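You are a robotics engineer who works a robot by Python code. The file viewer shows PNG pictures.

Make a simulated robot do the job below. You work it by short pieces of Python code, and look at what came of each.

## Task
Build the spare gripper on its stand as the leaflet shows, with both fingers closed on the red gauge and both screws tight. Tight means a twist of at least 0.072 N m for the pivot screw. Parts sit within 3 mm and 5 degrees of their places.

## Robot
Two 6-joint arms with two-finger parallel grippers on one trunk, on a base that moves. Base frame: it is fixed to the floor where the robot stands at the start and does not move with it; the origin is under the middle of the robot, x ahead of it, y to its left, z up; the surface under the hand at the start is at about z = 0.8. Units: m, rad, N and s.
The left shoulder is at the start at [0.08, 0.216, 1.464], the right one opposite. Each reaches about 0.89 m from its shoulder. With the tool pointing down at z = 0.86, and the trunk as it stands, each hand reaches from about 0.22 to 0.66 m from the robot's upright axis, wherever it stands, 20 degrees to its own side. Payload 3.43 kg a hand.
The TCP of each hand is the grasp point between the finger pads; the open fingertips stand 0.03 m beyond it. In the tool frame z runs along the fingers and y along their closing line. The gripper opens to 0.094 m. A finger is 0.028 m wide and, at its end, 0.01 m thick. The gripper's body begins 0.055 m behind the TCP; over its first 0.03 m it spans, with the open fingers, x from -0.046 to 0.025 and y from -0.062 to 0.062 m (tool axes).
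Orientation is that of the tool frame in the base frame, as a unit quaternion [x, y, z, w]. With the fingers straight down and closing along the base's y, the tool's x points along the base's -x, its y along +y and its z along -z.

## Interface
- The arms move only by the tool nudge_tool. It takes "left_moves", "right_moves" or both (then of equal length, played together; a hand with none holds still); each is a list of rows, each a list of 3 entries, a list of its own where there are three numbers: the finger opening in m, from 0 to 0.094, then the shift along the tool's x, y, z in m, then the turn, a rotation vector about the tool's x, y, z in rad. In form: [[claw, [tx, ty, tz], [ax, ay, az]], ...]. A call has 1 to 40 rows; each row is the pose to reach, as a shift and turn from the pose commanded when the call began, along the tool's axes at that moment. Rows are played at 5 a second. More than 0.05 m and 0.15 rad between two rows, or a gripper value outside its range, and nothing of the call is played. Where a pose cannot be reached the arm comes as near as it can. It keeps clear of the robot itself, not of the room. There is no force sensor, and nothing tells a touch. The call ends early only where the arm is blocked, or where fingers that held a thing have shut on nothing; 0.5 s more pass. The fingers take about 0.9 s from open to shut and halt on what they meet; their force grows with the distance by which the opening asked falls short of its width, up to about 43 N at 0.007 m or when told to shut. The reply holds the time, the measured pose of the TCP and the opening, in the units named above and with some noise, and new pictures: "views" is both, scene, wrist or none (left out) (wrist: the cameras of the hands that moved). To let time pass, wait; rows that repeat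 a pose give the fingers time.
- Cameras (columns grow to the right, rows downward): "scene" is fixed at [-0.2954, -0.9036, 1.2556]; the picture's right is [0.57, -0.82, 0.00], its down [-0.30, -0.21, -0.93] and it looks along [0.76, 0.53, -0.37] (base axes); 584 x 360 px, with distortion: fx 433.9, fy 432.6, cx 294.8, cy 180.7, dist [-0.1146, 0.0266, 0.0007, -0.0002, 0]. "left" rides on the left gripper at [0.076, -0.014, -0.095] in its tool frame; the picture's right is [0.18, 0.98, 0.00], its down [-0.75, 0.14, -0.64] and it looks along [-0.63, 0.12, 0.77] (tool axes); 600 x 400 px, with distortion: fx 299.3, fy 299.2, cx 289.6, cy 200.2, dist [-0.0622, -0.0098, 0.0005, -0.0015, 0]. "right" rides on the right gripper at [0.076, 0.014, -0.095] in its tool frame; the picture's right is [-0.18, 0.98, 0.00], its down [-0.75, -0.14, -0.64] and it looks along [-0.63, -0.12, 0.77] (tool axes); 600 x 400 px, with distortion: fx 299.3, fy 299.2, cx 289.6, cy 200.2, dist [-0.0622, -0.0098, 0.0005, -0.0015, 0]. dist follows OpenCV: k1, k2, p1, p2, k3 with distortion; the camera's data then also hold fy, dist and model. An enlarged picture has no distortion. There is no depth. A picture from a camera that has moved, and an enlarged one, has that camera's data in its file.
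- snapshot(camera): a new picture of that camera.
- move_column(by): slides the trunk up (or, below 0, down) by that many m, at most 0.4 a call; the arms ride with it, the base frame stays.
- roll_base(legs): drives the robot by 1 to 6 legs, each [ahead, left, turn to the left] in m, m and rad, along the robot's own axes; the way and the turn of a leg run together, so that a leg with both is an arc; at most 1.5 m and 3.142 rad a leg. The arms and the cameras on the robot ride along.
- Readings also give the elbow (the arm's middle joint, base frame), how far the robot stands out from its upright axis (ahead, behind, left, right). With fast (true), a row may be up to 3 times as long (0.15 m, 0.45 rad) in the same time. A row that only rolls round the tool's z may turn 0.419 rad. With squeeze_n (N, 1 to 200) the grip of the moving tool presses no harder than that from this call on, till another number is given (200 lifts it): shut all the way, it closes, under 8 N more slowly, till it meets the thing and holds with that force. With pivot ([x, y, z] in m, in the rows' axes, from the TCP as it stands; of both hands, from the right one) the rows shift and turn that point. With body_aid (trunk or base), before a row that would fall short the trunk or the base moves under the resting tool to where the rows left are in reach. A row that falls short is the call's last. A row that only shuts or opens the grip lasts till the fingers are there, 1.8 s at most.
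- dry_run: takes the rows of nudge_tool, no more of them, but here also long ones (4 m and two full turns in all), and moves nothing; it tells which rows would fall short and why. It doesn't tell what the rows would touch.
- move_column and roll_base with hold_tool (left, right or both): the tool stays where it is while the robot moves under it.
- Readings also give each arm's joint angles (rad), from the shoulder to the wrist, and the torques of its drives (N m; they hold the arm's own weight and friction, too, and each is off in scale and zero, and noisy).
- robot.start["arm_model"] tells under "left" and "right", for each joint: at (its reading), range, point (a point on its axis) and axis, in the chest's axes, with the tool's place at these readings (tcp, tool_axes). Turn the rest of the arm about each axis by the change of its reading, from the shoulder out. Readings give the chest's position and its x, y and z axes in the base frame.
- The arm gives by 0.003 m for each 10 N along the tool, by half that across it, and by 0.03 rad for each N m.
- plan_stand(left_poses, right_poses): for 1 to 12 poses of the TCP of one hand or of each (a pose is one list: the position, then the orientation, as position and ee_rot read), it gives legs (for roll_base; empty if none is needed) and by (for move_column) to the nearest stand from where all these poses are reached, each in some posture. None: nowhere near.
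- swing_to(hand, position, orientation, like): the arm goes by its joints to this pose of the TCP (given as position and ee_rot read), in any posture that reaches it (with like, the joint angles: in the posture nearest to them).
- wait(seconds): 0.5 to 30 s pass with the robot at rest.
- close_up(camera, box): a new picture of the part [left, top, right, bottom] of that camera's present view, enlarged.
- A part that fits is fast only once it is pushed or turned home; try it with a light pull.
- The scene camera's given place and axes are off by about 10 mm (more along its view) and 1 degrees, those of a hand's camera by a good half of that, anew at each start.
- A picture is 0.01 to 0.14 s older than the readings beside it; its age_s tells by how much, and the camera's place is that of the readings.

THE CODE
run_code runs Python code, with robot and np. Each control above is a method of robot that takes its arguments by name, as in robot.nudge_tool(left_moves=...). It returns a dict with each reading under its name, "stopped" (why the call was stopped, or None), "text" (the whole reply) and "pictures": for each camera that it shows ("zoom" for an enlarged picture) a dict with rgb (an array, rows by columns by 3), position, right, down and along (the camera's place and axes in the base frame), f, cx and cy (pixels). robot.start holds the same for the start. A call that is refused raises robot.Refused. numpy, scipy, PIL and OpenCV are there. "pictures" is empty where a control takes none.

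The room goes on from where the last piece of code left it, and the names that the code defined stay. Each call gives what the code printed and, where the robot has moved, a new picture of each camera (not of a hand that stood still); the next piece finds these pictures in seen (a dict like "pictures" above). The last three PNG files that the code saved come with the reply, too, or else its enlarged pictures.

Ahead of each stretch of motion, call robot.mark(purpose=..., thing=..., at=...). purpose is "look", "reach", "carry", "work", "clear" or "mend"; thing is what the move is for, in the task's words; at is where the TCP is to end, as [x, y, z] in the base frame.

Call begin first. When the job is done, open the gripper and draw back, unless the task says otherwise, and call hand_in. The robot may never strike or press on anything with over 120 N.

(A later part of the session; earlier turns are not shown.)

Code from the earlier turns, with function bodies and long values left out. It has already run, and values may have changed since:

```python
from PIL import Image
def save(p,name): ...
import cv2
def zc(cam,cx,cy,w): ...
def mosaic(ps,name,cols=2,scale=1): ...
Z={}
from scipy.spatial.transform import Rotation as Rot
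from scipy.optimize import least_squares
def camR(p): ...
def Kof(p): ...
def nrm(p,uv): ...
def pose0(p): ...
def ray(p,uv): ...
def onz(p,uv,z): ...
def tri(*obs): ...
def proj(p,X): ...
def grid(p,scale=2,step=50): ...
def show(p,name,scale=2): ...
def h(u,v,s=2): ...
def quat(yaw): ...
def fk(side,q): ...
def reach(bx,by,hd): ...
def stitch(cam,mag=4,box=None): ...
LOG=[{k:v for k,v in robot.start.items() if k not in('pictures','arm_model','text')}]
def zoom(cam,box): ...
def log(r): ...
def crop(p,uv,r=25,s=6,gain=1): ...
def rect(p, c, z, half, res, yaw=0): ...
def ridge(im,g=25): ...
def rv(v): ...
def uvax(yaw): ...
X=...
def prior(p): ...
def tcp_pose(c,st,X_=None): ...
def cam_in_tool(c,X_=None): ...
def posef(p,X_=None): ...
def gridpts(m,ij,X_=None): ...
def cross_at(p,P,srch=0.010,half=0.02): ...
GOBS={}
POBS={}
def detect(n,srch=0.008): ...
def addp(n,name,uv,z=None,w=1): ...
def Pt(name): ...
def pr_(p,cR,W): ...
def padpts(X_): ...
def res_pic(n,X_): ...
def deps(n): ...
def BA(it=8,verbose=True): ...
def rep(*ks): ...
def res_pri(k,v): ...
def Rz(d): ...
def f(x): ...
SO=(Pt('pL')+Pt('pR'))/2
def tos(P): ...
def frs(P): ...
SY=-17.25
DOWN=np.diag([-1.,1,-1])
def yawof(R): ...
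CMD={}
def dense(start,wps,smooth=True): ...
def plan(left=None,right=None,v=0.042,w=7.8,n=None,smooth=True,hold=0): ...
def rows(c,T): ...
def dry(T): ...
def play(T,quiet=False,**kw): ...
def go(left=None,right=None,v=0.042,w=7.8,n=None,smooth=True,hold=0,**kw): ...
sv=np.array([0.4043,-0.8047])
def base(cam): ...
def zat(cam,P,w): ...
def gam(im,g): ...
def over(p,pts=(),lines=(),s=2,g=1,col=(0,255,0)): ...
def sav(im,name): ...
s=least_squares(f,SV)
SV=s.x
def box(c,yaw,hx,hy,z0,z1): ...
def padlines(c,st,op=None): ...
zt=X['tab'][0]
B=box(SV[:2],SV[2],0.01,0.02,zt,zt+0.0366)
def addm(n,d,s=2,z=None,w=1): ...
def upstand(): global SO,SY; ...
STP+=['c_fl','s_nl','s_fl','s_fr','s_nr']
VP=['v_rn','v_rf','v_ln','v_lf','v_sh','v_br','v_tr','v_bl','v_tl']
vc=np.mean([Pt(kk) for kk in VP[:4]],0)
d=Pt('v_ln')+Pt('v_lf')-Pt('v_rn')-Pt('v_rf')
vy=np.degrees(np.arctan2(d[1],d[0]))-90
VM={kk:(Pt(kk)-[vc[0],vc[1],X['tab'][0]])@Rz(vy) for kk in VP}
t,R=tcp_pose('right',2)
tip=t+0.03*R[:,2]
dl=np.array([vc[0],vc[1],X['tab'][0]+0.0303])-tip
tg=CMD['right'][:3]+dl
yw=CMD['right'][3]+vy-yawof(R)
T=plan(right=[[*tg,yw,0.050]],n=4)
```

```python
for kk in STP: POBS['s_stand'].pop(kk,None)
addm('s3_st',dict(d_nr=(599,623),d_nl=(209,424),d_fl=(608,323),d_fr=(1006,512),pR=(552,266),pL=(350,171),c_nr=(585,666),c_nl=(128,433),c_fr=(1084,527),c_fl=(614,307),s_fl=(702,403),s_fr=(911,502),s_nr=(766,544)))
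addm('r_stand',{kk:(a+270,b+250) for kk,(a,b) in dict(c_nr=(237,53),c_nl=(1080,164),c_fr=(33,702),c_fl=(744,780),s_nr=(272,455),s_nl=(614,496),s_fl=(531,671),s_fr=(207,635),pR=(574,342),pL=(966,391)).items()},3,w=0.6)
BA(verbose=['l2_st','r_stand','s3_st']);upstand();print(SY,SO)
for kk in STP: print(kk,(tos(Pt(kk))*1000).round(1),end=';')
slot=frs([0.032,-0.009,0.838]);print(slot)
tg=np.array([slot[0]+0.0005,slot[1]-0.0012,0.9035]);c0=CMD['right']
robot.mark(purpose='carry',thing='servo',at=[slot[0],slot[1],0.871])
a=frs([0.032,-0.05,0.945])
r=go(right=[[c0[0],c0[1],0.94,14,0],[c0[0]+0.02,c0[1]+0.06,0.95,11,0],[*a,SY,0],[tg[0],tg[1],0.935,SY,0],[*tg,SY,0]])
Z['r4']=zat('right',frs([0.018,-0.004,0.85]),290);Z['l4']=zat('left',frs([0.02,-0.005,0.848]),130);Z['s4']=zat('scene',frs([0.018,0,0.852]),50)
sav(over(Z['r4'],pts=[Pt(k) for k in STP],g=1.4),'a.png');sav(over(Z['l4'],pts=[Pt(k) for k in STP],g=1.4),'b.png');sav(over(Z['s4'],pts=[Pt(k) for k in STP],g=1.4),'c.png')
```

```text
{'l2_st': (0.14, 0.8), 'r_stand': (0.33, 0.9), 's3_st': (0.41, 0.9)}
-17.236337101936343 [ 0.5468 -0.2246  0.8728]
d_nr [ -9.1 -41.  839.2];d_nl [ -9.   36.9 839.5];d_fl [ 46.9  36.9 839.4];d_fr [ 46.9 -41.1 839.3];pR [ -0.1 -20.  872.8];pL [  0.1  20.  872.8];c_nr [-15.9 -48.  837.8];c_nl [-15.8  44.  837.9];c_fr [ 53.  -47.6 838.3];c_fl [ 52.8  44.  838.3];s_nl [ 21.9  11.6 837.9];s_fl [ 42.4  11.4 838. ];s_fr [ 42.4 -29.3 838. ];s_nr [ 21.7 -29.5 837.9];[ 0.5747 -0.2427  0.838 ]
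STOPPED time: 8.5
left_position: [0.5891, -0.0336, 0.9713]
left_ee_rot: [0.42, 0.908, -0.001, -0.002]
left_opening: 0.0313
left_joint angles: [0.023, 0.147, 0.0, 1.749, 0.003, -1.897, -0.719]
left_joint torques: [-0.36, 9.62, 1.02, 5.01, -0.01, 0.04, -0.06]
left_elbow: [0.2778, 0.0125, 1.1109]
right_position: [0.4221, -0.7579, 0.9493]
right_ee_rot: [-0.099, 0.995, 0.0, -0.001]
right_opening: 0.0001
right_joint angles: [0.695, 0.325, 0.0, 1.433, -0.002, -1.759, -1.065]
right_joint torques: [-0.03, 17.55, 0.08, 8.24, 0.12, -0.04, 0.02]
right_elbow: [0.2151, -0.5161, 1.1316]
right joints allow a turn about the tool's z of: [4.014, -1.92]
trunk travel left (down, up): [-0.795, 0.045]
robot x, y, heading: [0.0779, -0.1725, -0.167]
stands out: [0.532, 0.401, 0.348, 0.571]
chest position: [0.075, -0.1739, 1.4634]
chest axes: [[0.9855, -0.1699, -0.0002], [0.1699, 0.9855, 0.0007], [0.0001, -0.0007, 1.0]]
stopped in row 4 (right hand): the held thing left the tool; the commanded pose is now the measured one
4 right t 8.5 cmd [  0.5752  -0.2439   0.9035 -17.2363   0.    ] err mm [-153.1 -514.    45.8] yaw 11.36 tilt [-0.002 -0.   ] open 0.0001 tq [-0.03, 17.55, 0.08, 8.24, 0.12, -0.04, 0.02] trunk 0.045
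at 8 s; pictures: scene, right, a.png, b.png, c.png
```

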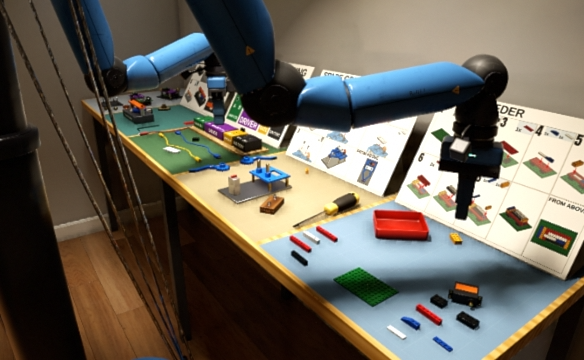

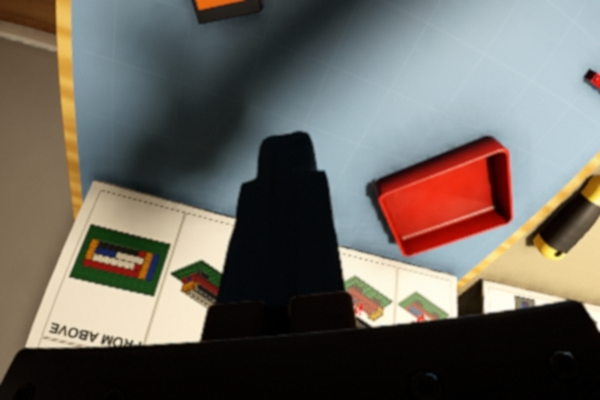

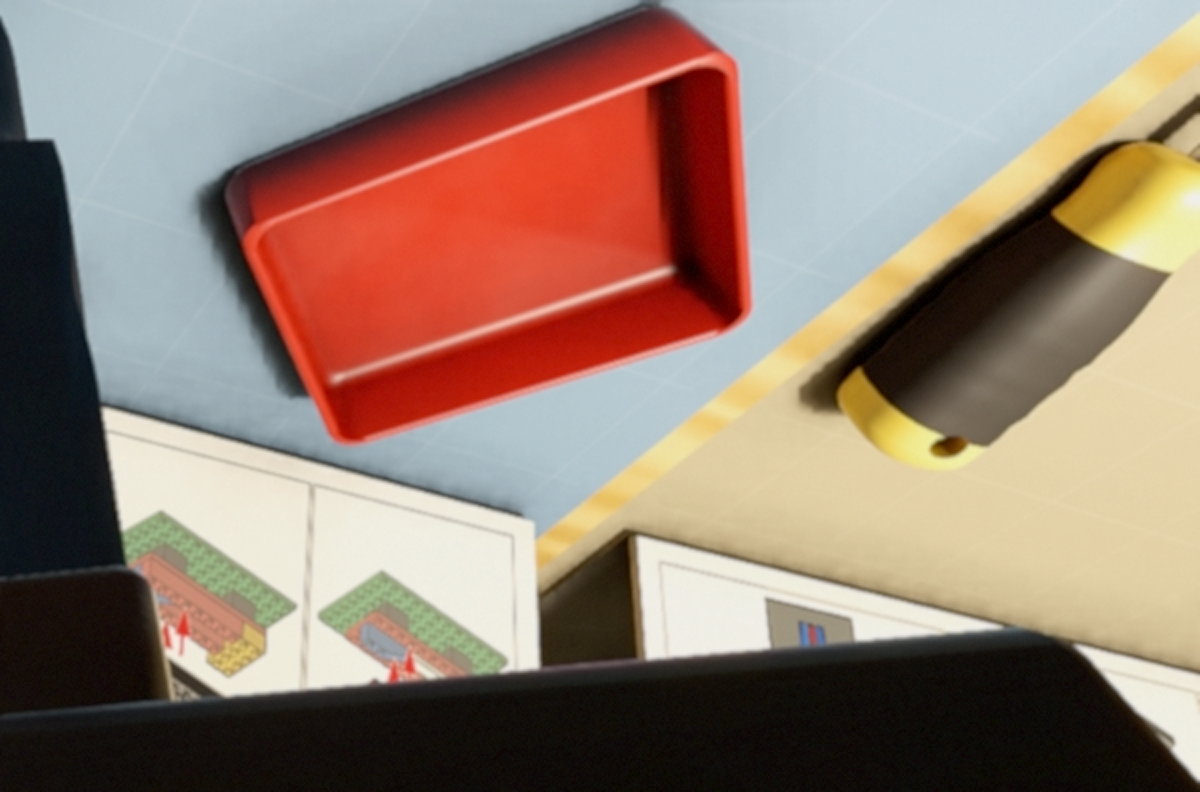

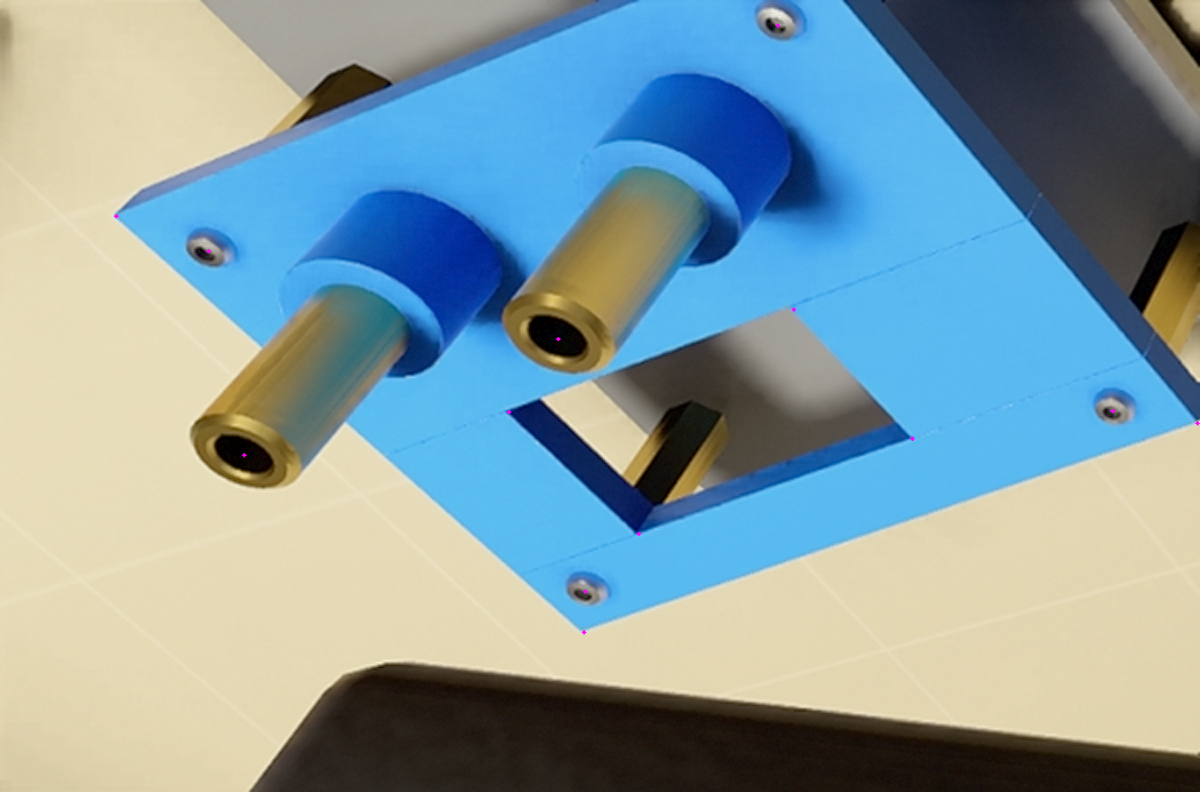

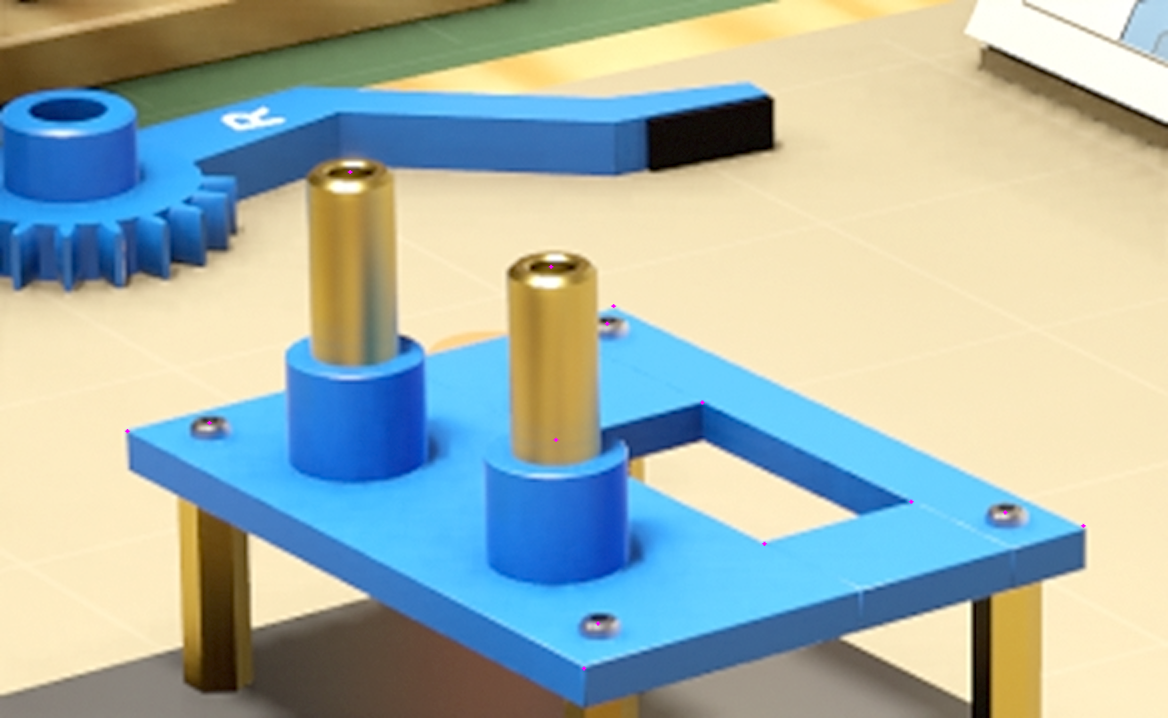

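```python
Z['s4_sv']=zc('scene',460,298,80);show(Z['s4_sv'],'a.png')
Z['r4_sv']=zc('right',228,50,150);Z['r4_f']=zc('right',287,165,120);Z['s4_f']=zc('scene',463,200,80);Z['l4_f']=zc('left',290,160,160)
mosaic([gam(Z[k]['rgb'],1.8) for k in('r4_sv','r4_f','s4_f','l4_f')],'b.png')
print(LOG[3]);
```

```text
{'stopped': None, 'time': 7.0, 'left_position': [0.5895, -0.0337, 0.9713], 'left_ee_rot': [0.42, 0.908, -0.001, -0.001], 'left_opening': 0.0313, 'left_joint angles': [0.023, 0.147, 0.0, 1.749, 0.003, -1.897, -0.719], 'left_joint torques': [-0.48, 10.04, 0.47, 4.94, -0.03, 0.04, -0.03], 'left_elbow': [0.2811, 0.0154, 1.1108], 'right_position': [0.4058, -0.8045, 0.8593], 'right_ee_rot': [-0.125, 0.992, 0.001, -0.001], 'right_opening': 0.0389, 'right_joint angles': [0.782, 0.447, 0.0, 0.962, 0.0, -1.41, -1.203], 'right_joint torques': [-0.69, 20.3, 0.38, 8.2, 0.05, -0.04, 0.0], 'right_elbow': [0.2256, -0.5528, 1.1528], "right joints allow a turn about the tool's z of": [4.189, -1.745], 'trunk travel left (down, up)': [-0.795, 0.045], 'robot x, y, heading': [0.0779, -0.1725, -0.167], 'stands out': [0.532, 0.401, 0.348, 0.62], 'chest position': [0.0764, -0.173, 1.4635], 'chest axes': [[0.9855, -0.1698, -0.0002], [0.1698, 0.9855, 0.0001], [0.0002, -0.0001, 1.0]], 'cmd': {'left': array([  0.5884,  -0.0361,   0.97  , -50.    ,   0.032 ]), 'right': array([ 0.4054, -0.806 ,  0.8589, 14.1628,  0.    ])}}
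at 8 s; pictures: a.png, b.png
```

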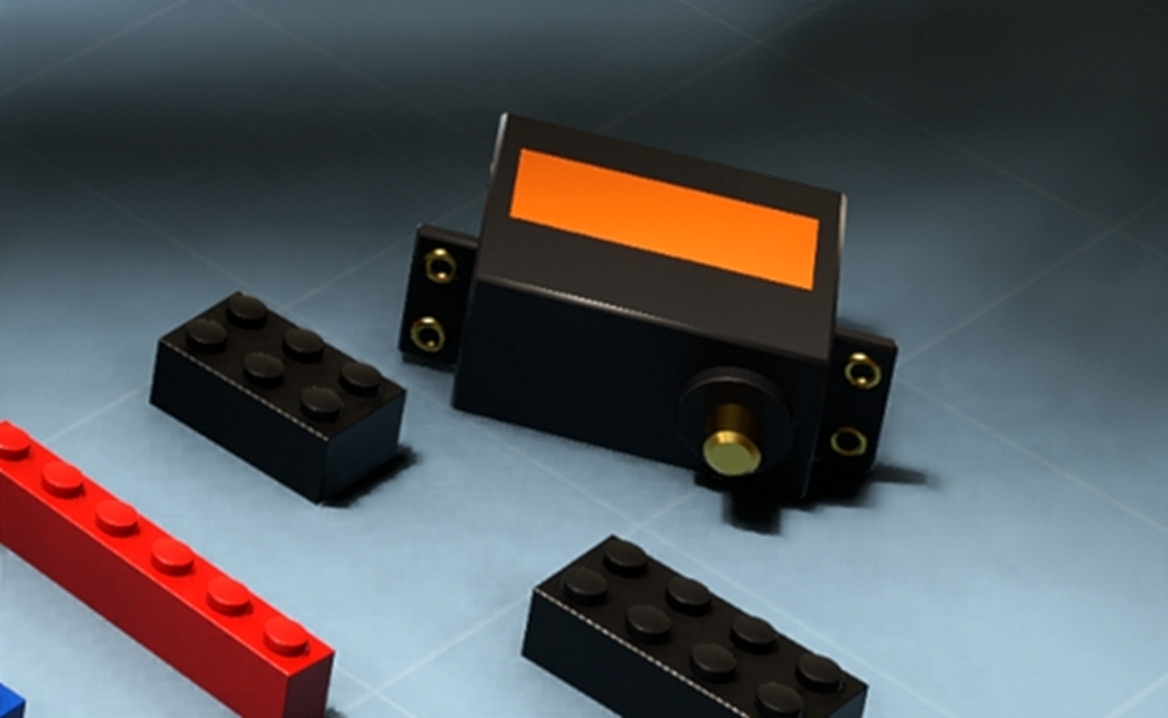

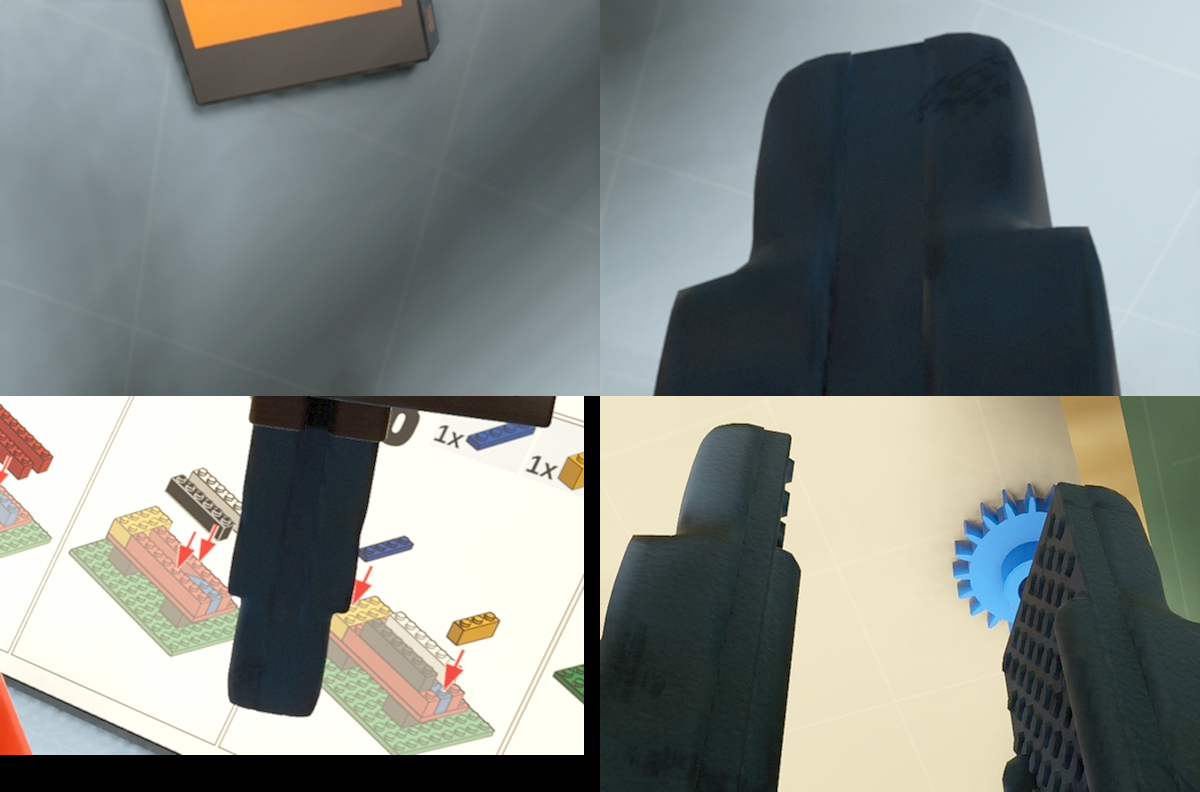

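```python
zt=X['tab'][0]
def Ry(d): return Rot.from_euler('y',d,degrees=True).as_matrix()
obs=dict(v_lf=(440,266),v_ln=(428,335),v_rf=(862,371),v_rn=(848,442),v_sh=(732,458))
def f2(x):
    R=Rz(x[3])@Ry(-90); return np.concatenate([proj(Z['s4_sv'],R@VM[k]+x[:3])[0]-h(*uv) for k,uv in obs.items()]+[proj(Z['s4_sv'],R@np.array(M)+x[:3])[0]-h(*uv) for M,uv in [((.0102,.0171,.0076),(521,149)),((.0102,-.0171,.0076),(819,220)),((.0102,.0171,.0228),(510,216)),((.0102,-.0171,.0228),(811,290))]]+[(proj(Z['r4_sv'],R@np.array(M)+x[:3])[0]-uv) for M,uv in [((.0102,.0171,.0076),(402,6)),((.0102,-.0171,.0076),(195,49))]])
s=least_squares(f2,[0.39,-0.8,0.81,10]);print(s.x,np.abs(s.fun).max(),(s.x[:3]-[vc[0],vc[1],zt])@Rz(vy));LY=s.x
for uv in[(151,404),(320,502),(400,452),(523,653)]: print((onz(Z['s4_sv'],h(*uv),zt)-LY[:3])@Rz(LY[3]))
sav(over(Z['s3_sv'],lines=padlines('right',3)if prior(Z['r3_sv']) else [],g=2,s=3)[280:1000,400:1500],'a.png')
sav(over(Z['r3_sv'],lines=padlines('right',3),g=1.5,s=2),'b.png')
mosaic([rect(Z[n],(0.34,-0.8),0.809,0.08,0.0004) for n in('S1','s4_sv')],'c.png')
```

```text
[ 0.3814 -0.795   0.8088  9.9959] 0.8207207443438165 [-0.0199  0.0144  0.0095]
[-0.0512  0.0528 -0.0095]
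[-0.0614  0.032  -0.0095]
[-0.0478  0.0245 -0.0095]
[-0.0791  0.0077 -0.0095]
at 8 s; pictures: a.png, b.png, c.png
```

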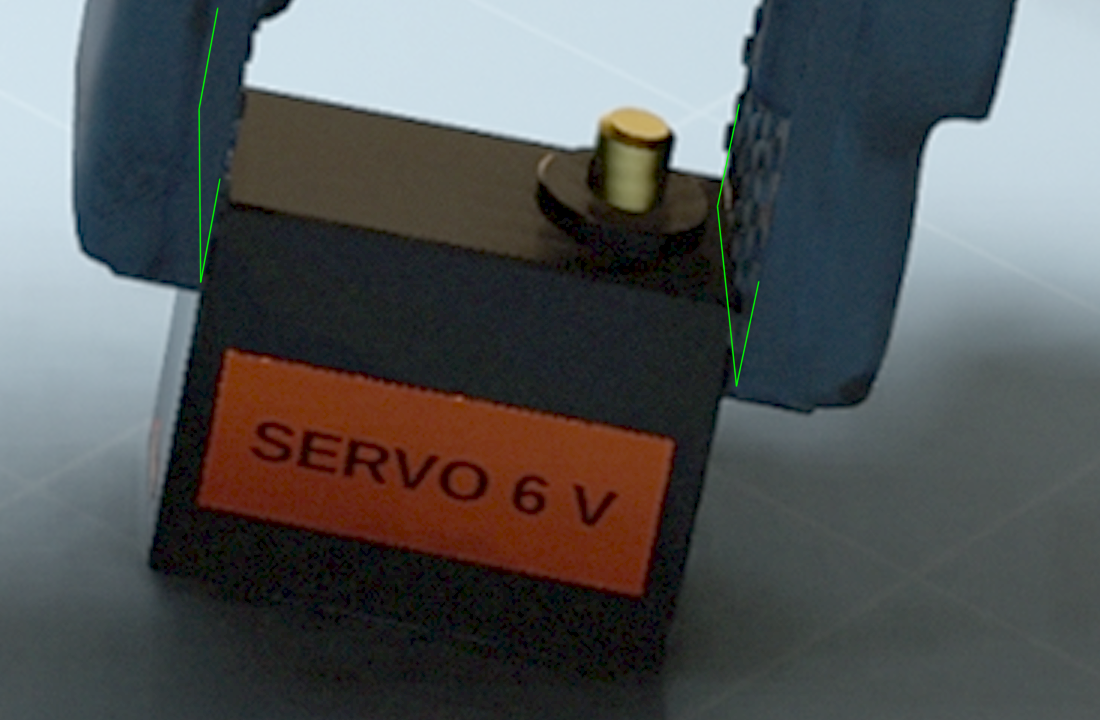

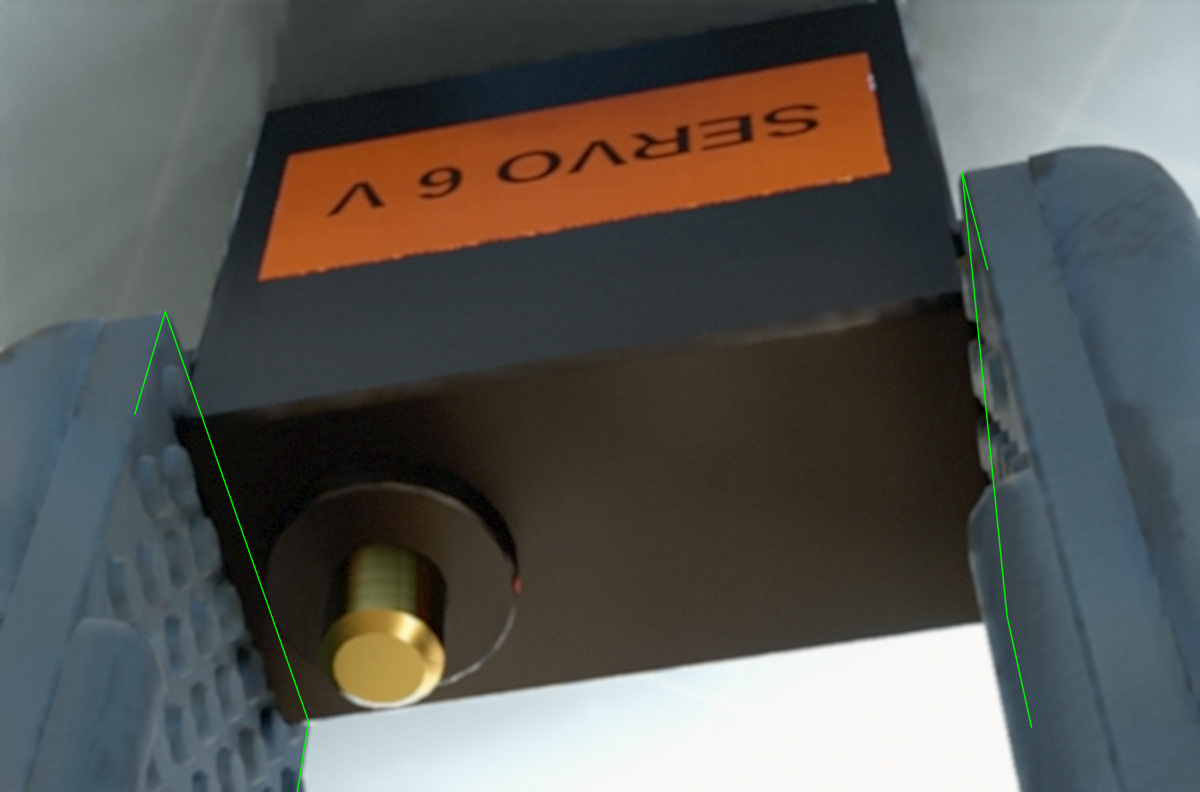

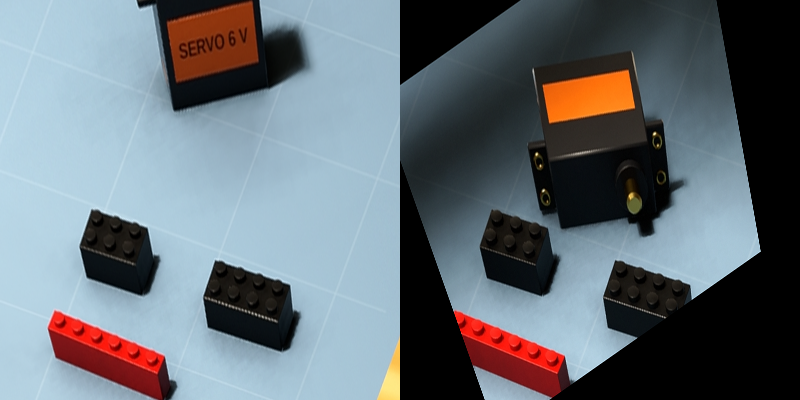

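```python
Z['R4']=stitch('right',4,[60,0,600,270]);print(detect('R4',0.004));GOBS['R2']={m:a[np.abs(res_pic('R2',X)).reshape(-1,2).max(1)<4] for m,a in GOBS['R2'].items()};BA(verbose=['R4','R2'])
def Rof(q): return Rz(q[3])@Ry(q[5])@DOWN
CMDR={}
CMD['left']=np.r_[CMD['left'][:5],0];CMDR['left']=Rof(CMD['left'])
def resync(c,op):
    st=len(LOG)-1; prior(base(c)); t,R=tcp_pose(c,st); M=R@DOWN; yw=np.degrees(np.arctan2(-M[0,1],M[1,1])); yw+=360*round((CMD[c][3]-yw)/360)
    CMD[c]=np.array([*t,yw,op,np.degrees(np.arctan2(-M[2,0],M[2,2]))]);CMDR[c]=R
resync('right',0);print(CMD)
def plan(left=None,right=None,v=0.042,w=7.8,n=None,smooth=True,hold=0):
    D={};cost=0
    for c,wps in(('left',left),('right',right)):
        if wps is None: continue
        W=dense(CMD[c],[list(q)+[0]*(6-len(q)) for q in wps],smooth);d=np.diff(W,axis=0)
        s=np.r_[0,np.cumsum(np.maximum(np.linalg.norm(d[:,:3],axis=1)/v,np.hypot(d[:,3],d[:,5])/w)+1e-9)];D[c]=(W,s);cost=max(cost,s[-1])
    def prof(n):
        i=np.arange(n)+0.5; return np.minimum(1,np.minimum(i+0.1,n-i+0.1)/2.6)
    if n is None:
        n=1
        while prof(n).sum()<cost: n+=1
    fr=np.cumsum(prof(n));fr/=fr[-1]
    return {c:np.array([[np.interp(x*s[-1],s,W[:,j]) for j in range(6)] for x in list(fr)+[1]*hold]) for c,(W,s) in D.items()}
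def rows(c,T):
    R=CMDR[c];out=[]
    for q in T:
        w=Rot.from_matrix(R.T@Rof(q)).as_rotvec();want=-np.radians(q[3]-CMD[c][3])
        if abs(want)>2.9 and abs(q[5])<3:
            a=np.linalg.norm(w)
            if w[2]*want<0: w=w/a*(a-2*np.pi)
        out.append([round(float(np.clip(q[4],0,0.094)),5),(R.T@(q[:3]-CMD[c][:3])).tolist(),w.tolist()])
    return out
class Stop(Exception): pass
def play(T,quiet=False,**kw):
    r=robot.nudge_tool(**{c+'_moves':rows(c,t) for c,t in T.items()},**kw); d=log(r)
    for c,t in T.items(): CMD[c]=np.array(t[-1]);CMDR[c]=Rof(t[-1])
    d['cmd']={c:CMD[c].copy() for c in CMD}
    if r['stopped']: print(r['text']); raise Stop(r['stopped'])
    if not quiet:
      for c in T:
        R=Rot.from_quat(r[c+'_ee_rot']).as_matrix()
        print(len(LOG)-1,c,'t',r['time'],'cmd',CMD[c],'err mm',((r[c+'_position']-CMD[c][:3])*1000).round(1),'rot err',Rot.from_matrix(R@CMDR[c].T).as_rotvec(degrees=True).round(2),'open',r[c+'_opening'],'tq',r[c+'_joint torques'],'trunk',r['trunk travel left (down, up)'][1])
    return r
def cat(T,c,*extra):
    T[c]=np.vstack([T[c]]+[list(q)+[0]*(6-len(q)) for q in extra]);return T
zt=X['tab'][0];LY=least_squares(f2,LY).x;print(LY,zt)
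G=np.array([LY[0],LY[1],zt])+Rz(LY[3])@[-0.034,0,0.0335];print(G)
for xy,yw in[((0.40,-0.69),50),((0.41,-0.66),45),((0.41,-0.64),35),((0.40,-0.60),25)]:
    print(xy,yw,dry({'right':np.array([[*G[:2],G[2]+0.04,10,0.066,-40],[*G,10,0.066,-40],[G[0]+0.01,G[1]+0.02,G[2]+0.03,14,0,-25],[*xy,0.85,yw,0,50],[*xy,0.833,yw,0,50]])}))
im=rect(Z['S1'],(0.45,-0.52),zt,(0.25,0.42),0.001).copy()
for x in np.arange(0.2,0.71,0.1):
    for y in np.arange(-0.9,-0.09,0.1):
        q=(int(420-(y+0.52)*1000),int(250-(x-0.45)*1000));cv2.circle(im,q,2,(255,0,255),-1);cv2.putText(im,'%.1f,%.1f'%(x,y),q,0,0.33,(255,0,255))
sav(im,'a.png'); sav(gam(zc('scene',470,165,180)['rgb'],1.8),'b.png')
```

```text
{'tan': 2, 'blue': 18}
{'R4': (0.2, 0.8), 'R2': (0.29, 1.0)}
{'left': array([  0.5884,  -0.0361,   0.97  , -50.    ,   0.032 ,   0.    ]), 'right': array([ 0.4219, -0.7571,  0.9487, 11.3544,  0.    ,  0.1954])}
[ 0.3812 -0.795   0.8091 10.0079] 0.7993907819855296
[ 0.3477 -0.8009  0.8329]
(0.4, -0.69) 50 every row is in reach
(0.41, -0.66) 45 every row is in reach
(0.41, -0.64) 35 every row is in reach
(0.4, -0.6) 25 every row is in reach
at 8 s; pictures: scene, a.png, b.png
```

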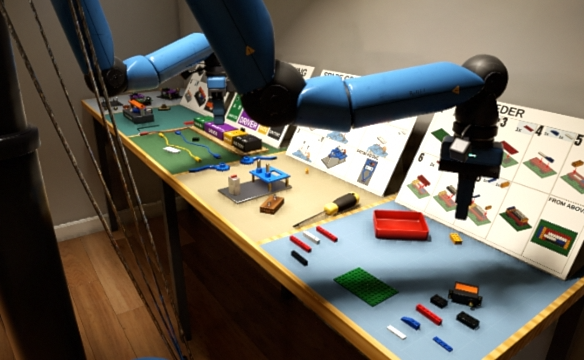

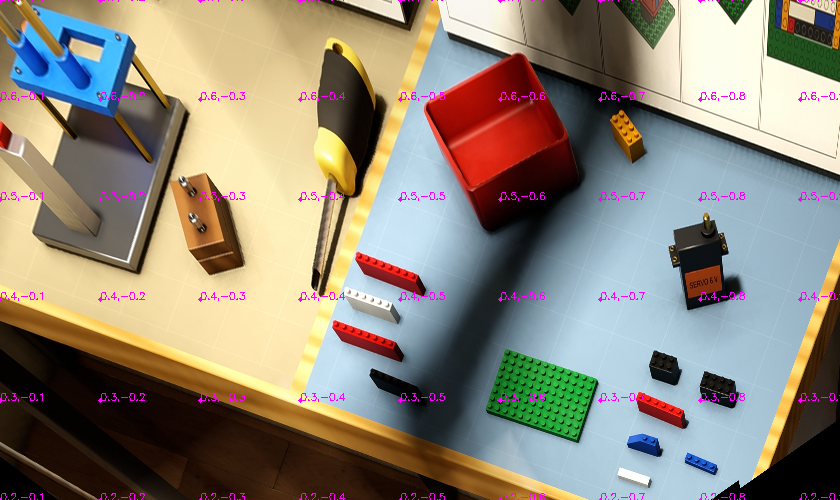

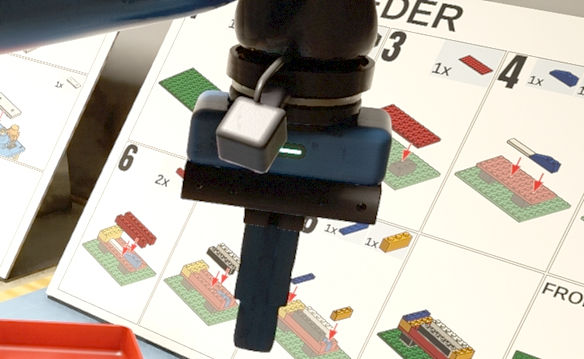

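```python
print(dry({'right':np.array([[*G[:2],G[2]+0.04,10,0.066,-40],[*G,10,0.066,-40],[G[0]+0.01,G[1]+0.02,G[2]+0.02,14,0,-25],[0.385,-0.68,0.85,38,0,50],[0.385,-0.68,0.831,38,0,50]])}))
robot.mark(purpose='mend',thing='servo',at=G.tolist())
r=go(right=[[G[0],G[1],0.90,10,0.068,-36],[G[0],G[1],G[2]+0.024,10,0.068,-40]])
Z['R5']=stitch('right',4,[100,0,520,200]);print(detect('R5',0.004))
Z['s5']=zat('scene',G-[0,0,0.005],130);Z['r5']=zat('right',G+[0.01,0,-0.015],250)
BA(verbose=['R5']);print(tcp_pose('right',5))
def servolines(R,t):
    return [L@R.T+t for L in box((0,0),0,0.01,0.02,0,0.0366)+box((0,0),0,0.009,0.027,0.0266,0.029)]
Rl=Rz(LY[3])@Ry(-90)
mosaic([over(Z[k],lines=servolines(Rl,LY[:3])+padlines('right',5),s=1,g=1.6) for k in('s5','r5')],'a.png')
```

```text
every row is in reach
5 right t 10.6 cmd [  0.3477  -0.8009   0.8569  10.       0.068  -40.    ] err mm [-0.4  0.1  1.4] rot err [0.08 0.08 0.17] open 0.0684 tq [-1.08, 16.3, -0.02, 8.48, 0.49, -0.11, 0.04] trunk 0.045
{'blue': 12}
{'R5': (0.14, 0.5)}
(array([ 0.347 , -0.8002,  0.858 ]), array([[-0.755 , -0.1758,  0.6317],
       [-0.1349,  0.9844,  0.1127],
       [-0.6416, -0.0001, -0.767 ]]))
at 11 s; pictures: scene, right, a.png
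```

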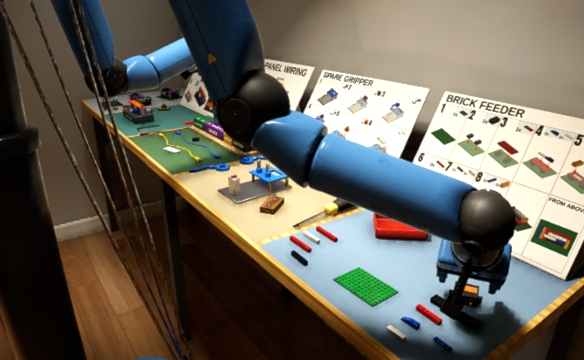

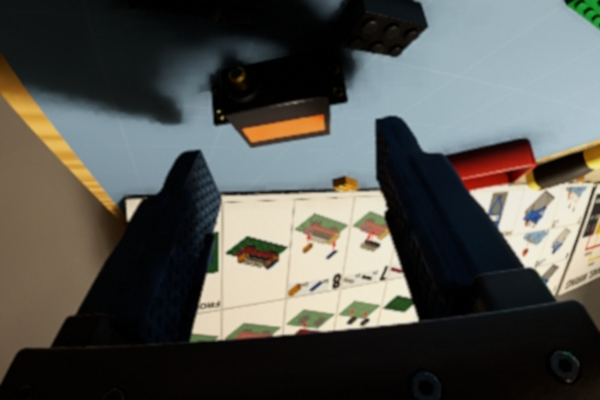

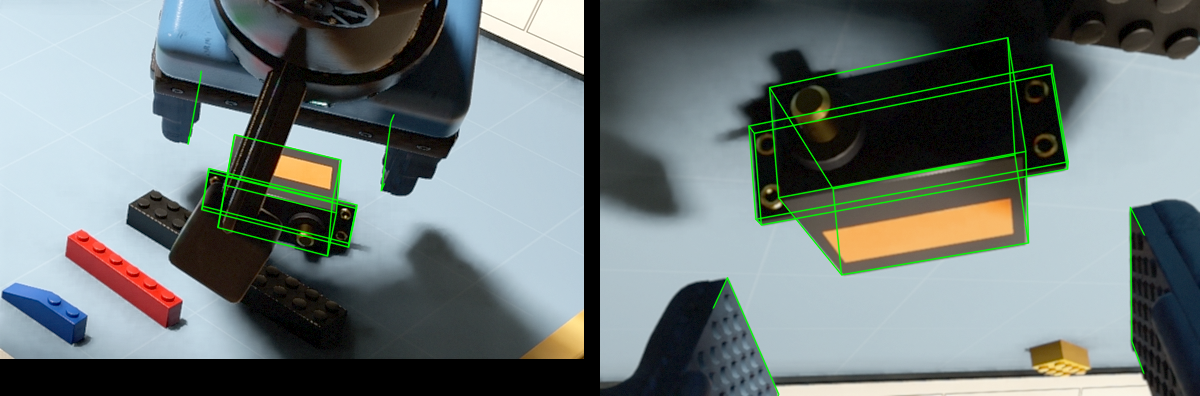

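```python
t,R=tcp_pose('right',5);tg=CMD['right'][:3]+G-t
robot.mark(purpose='mend',thing='servo',at=G.tolist())
T=plan(right=[[*tg,10,0.063,-40]],n=4);r=play(cat(T,'right',[*tg,10,0,-40]),squeeze_n=22)
Z['r6']=zat('right',G+[0.01,0,-0.02],250)
if r['right_opening']>0.035:
    r=go(right=[[tg[0]+0.002,tg[1],tg[2]+0.014,10,0,-40]],n=3)
Z['r7']=zat('right',G+[0.012,0,-0.006],250)
mosaic([gam(Z[k]['rgb'],1.8) for k in('r6','r7')],'a.png')
```

```text
6 right t 12.4 cmd [  0.3484  -0.8017   0.8318  10.       0.     -40.    ] err mm [2.1 0.5 0.8] rot err [0.08 0.08 0.17] open 0.0531 tq [-0.99, 17.61, -0.21, 8.21, 0.56, -0.34, 0.04] trunk 0.045
7 right t 13.4 cmd [  0.3504  -0.8017   0.8458  10.       0.     -40.    ] err mm [-0.7  0.5  0.7] rot err [ 0.13 -0.02  0.06] open 0.053 tq [-0.51, 18.31, 0.09, 8.43, 0.66, -0.27, 0.03] trunk 0.045
at 13 s; pictures: scene, right, a.png
```

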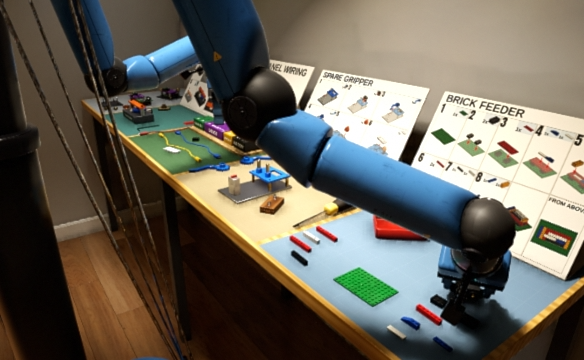

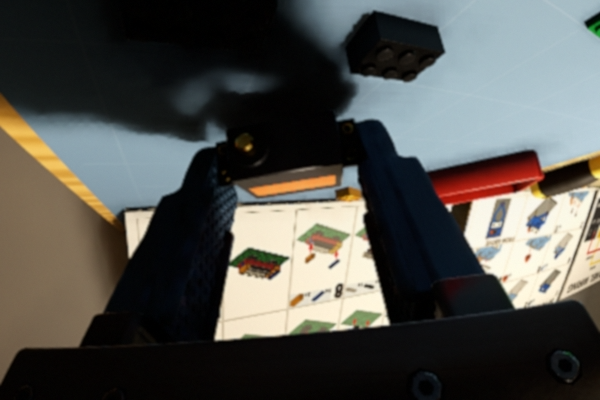

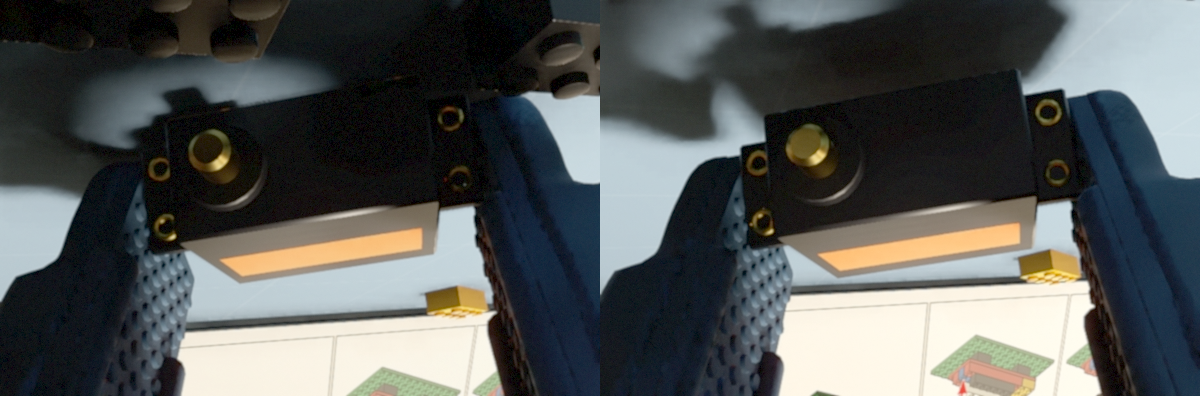

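```python
robot.mark(purpose='mend',thing='servo',at=[0.385,-0.68,0.832])
r=go(right=[[0.362,-0.785,0.864,14,0,-25],[0.38,-0.71,0.864,30,0,25],[0.385,-0.68,0.85,38,0,50],[0.385,-0.68,0.836,38,0,50]])
D=np.array([0.385,-0.68,0.82]);Z['s8']=zat('scene',D,110);Z['r8']=zat('right',D+Rz(38)@[-0.02,0,0.008],250)
show(Z['s8'],'a.png');sav(over(Z['r8'],g=1.8),'b.png')
```

```text
8 right t 16.8 cmd [ 0.385 -0.68   0.836 38.     0.    50.   ] err mm [ 2.  -0.6  0.7] rot err [ 0.32 -0.12 -0.14] open 0.053 tq [-0.04, 17.13, 0.2, 7.32, -0.7, -0.73, -0.03] trunk 0.045
at 17 s; pictures: scene, right, a.png, b.png
```

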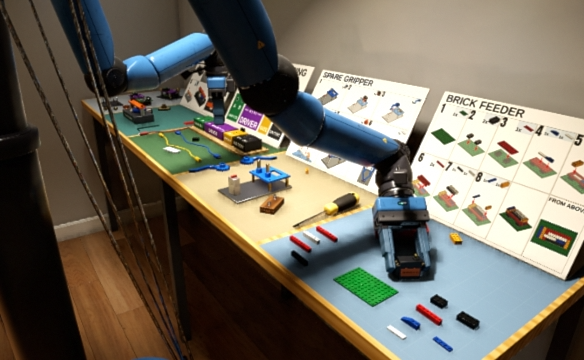

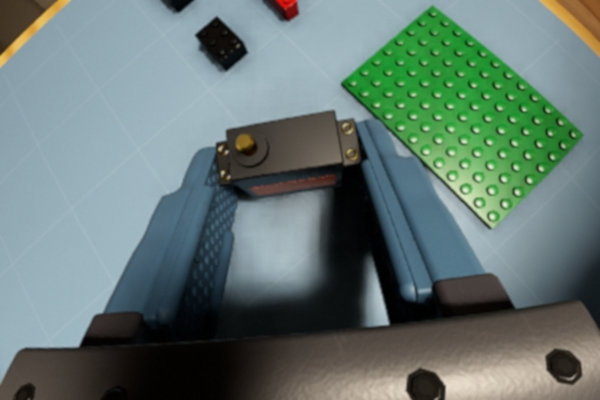

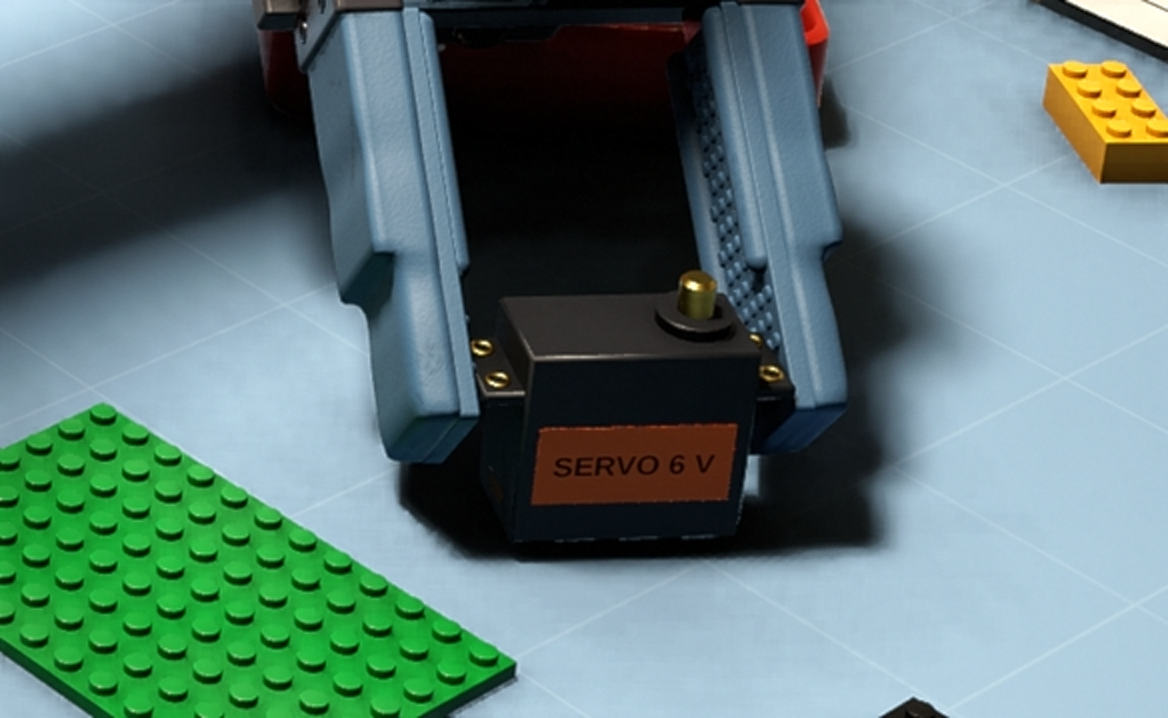

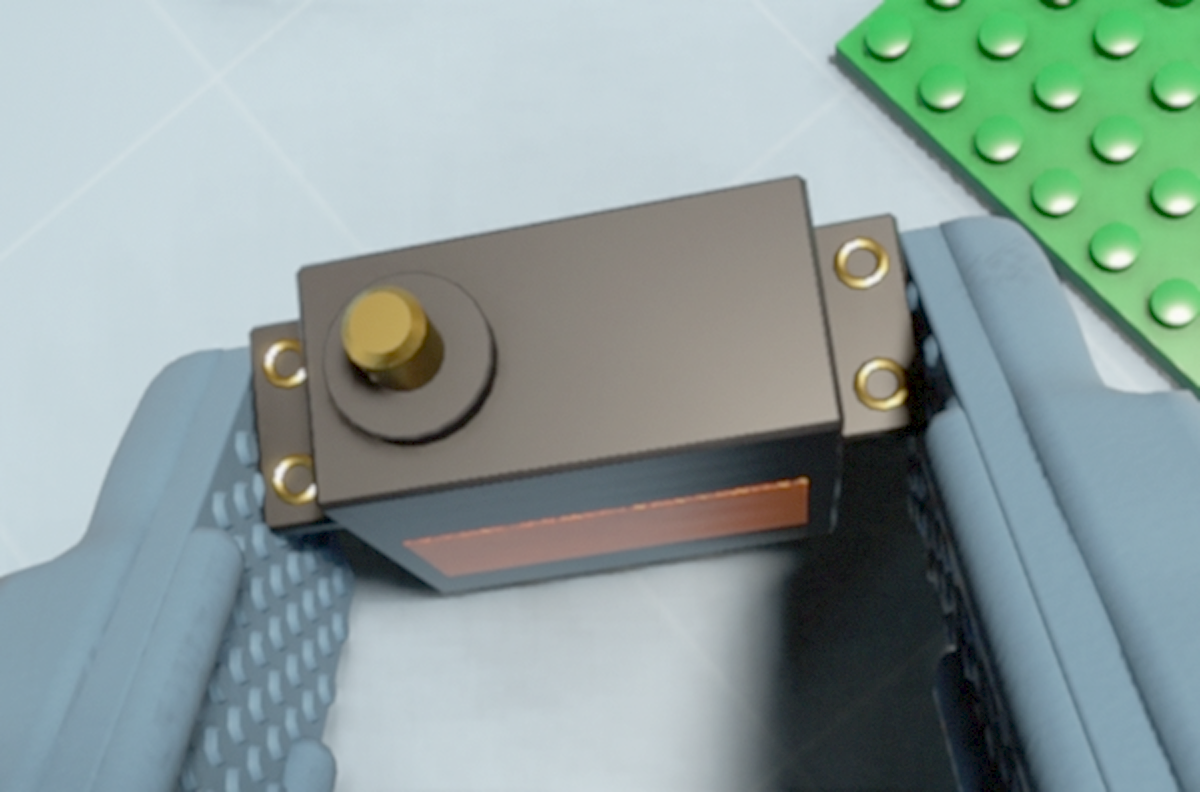

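```python
def fit(model,obs,t0,R0,tiltsig=None):
    def fr(x):
        R=rv(x[3:])@R0;o=[]
        for n,d in obs.items():
            p=Z[n];sg=p['f']*(0.00025 if p['cam']=='scene' else 0.0008)
            o.append(((proj(p,np.array([model[k] for k in d])@R.T+x[:3])-np.array(list(d.values())))/sg).ravel())
        if tiltsig: o.append(x[3:5]/tiltsig)
        return np.concatenate(o)
    s=least_squares(fr,np.r_[t0,0,0,0],loss='soft_l1',x_scale=[.001]*3+[.01]*3);R=rv(s.x[3:])@R0
    print('fit',s.x[:3],'yaw %.2f'%np.degrees(np.arctan2(R[1,0],R[0,0])),'up',R[:2,2],'maxres %.1f'%np.abs(s.fun).max());return s.x[:3],R
def H2(s=2,**d): return {k:h(*v,s) for k,v in d.items()}
Z['R8']=stitch('right',4,[0,0,600,280]);print(detect('R8',0.004));BA(verbose=['R8'])
ts,Rs=fit(VM,{'s8':H2(v_lf=(482,347),v_ln=(497,379),v_rn=(770,372),v_sh=(697,277),v_tl=(539,427),v_tr=(737,424),v_bl=(531,505),v_br=(728,500)),'r8':H2(v_ln=(861,263),v_lf=(881,384),v_rn=(288,363),v_rf=(297,480),v_sh=(382,319))},[0.365,-0.695,0.803],Rz(38))
gap=ts[2]-X['tab'][0];print(gap);assert 0<gap<0.006
c0=CMD['right'].copy();c0[2]-=gap+0.0005;c1=c0.copy();c1[4]=0.072
robot.mark(purpose='mend',thing='servo',at=c0[:3].tolist())
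r=play(cat(plan(right=[c0],n=2),'right',c1))
G=np.array([ts[0],ts[1],X['tab'][0]+0.0581])+Rz(38)@[0,0.006,0]
robot.mark(purpose='mend',thing='servo',at=G.tolist())
r=go(right=[[c1[0]+0.004,c1[1]+0.003,0.888,38,0.072,45],[c1[0],c1[1],0.896,28,0.07,35],[G[0],G[1],0.894,-52,0.04,0]])
Z['s10']=zat('scene',G-[0,0,0.015],110);Z['r10']=zat('right',G-[0,0,0.035],160)
sav(over(Z['s10'],g=1.5),'a.png');sav(over(Z['r10'],g=1.8),'b.png')
```

```text
{'blue': 11}
{'R8': (0.38, 1.0)}
fit [ 0.3682 -0.6939  0.8031] yaw 38.09 up [-0.0027 -0.0054] maxres 2.5
0.003918729173023827
9 right t 17.9 cmd [ 0.385  -0.68    0.8316 38.      0.072  50.    ] err mm [ 0.9 -0.4  0.3] rot err [ 0.28 -0.13 -0.23] open 0.0718 tq [-0.18, 16.84, 0.32, 6.52, -0.52, -0.68, -0.02] trunk 0.045
10 right t 22.1 cmd [  0.3645  -0.6892   0.894  -52.       0.04     0.    ] err mm [-0.3 -0.9  2.4] rot err [0.05 0.1  0.15] open 0.0389 tq [-0.14, 13.29, 0.17, 8.53, 0.0, -0.14, -0.04] trunk 0.045
at 22 s; pictures: scene, right, a.png, b.png
```

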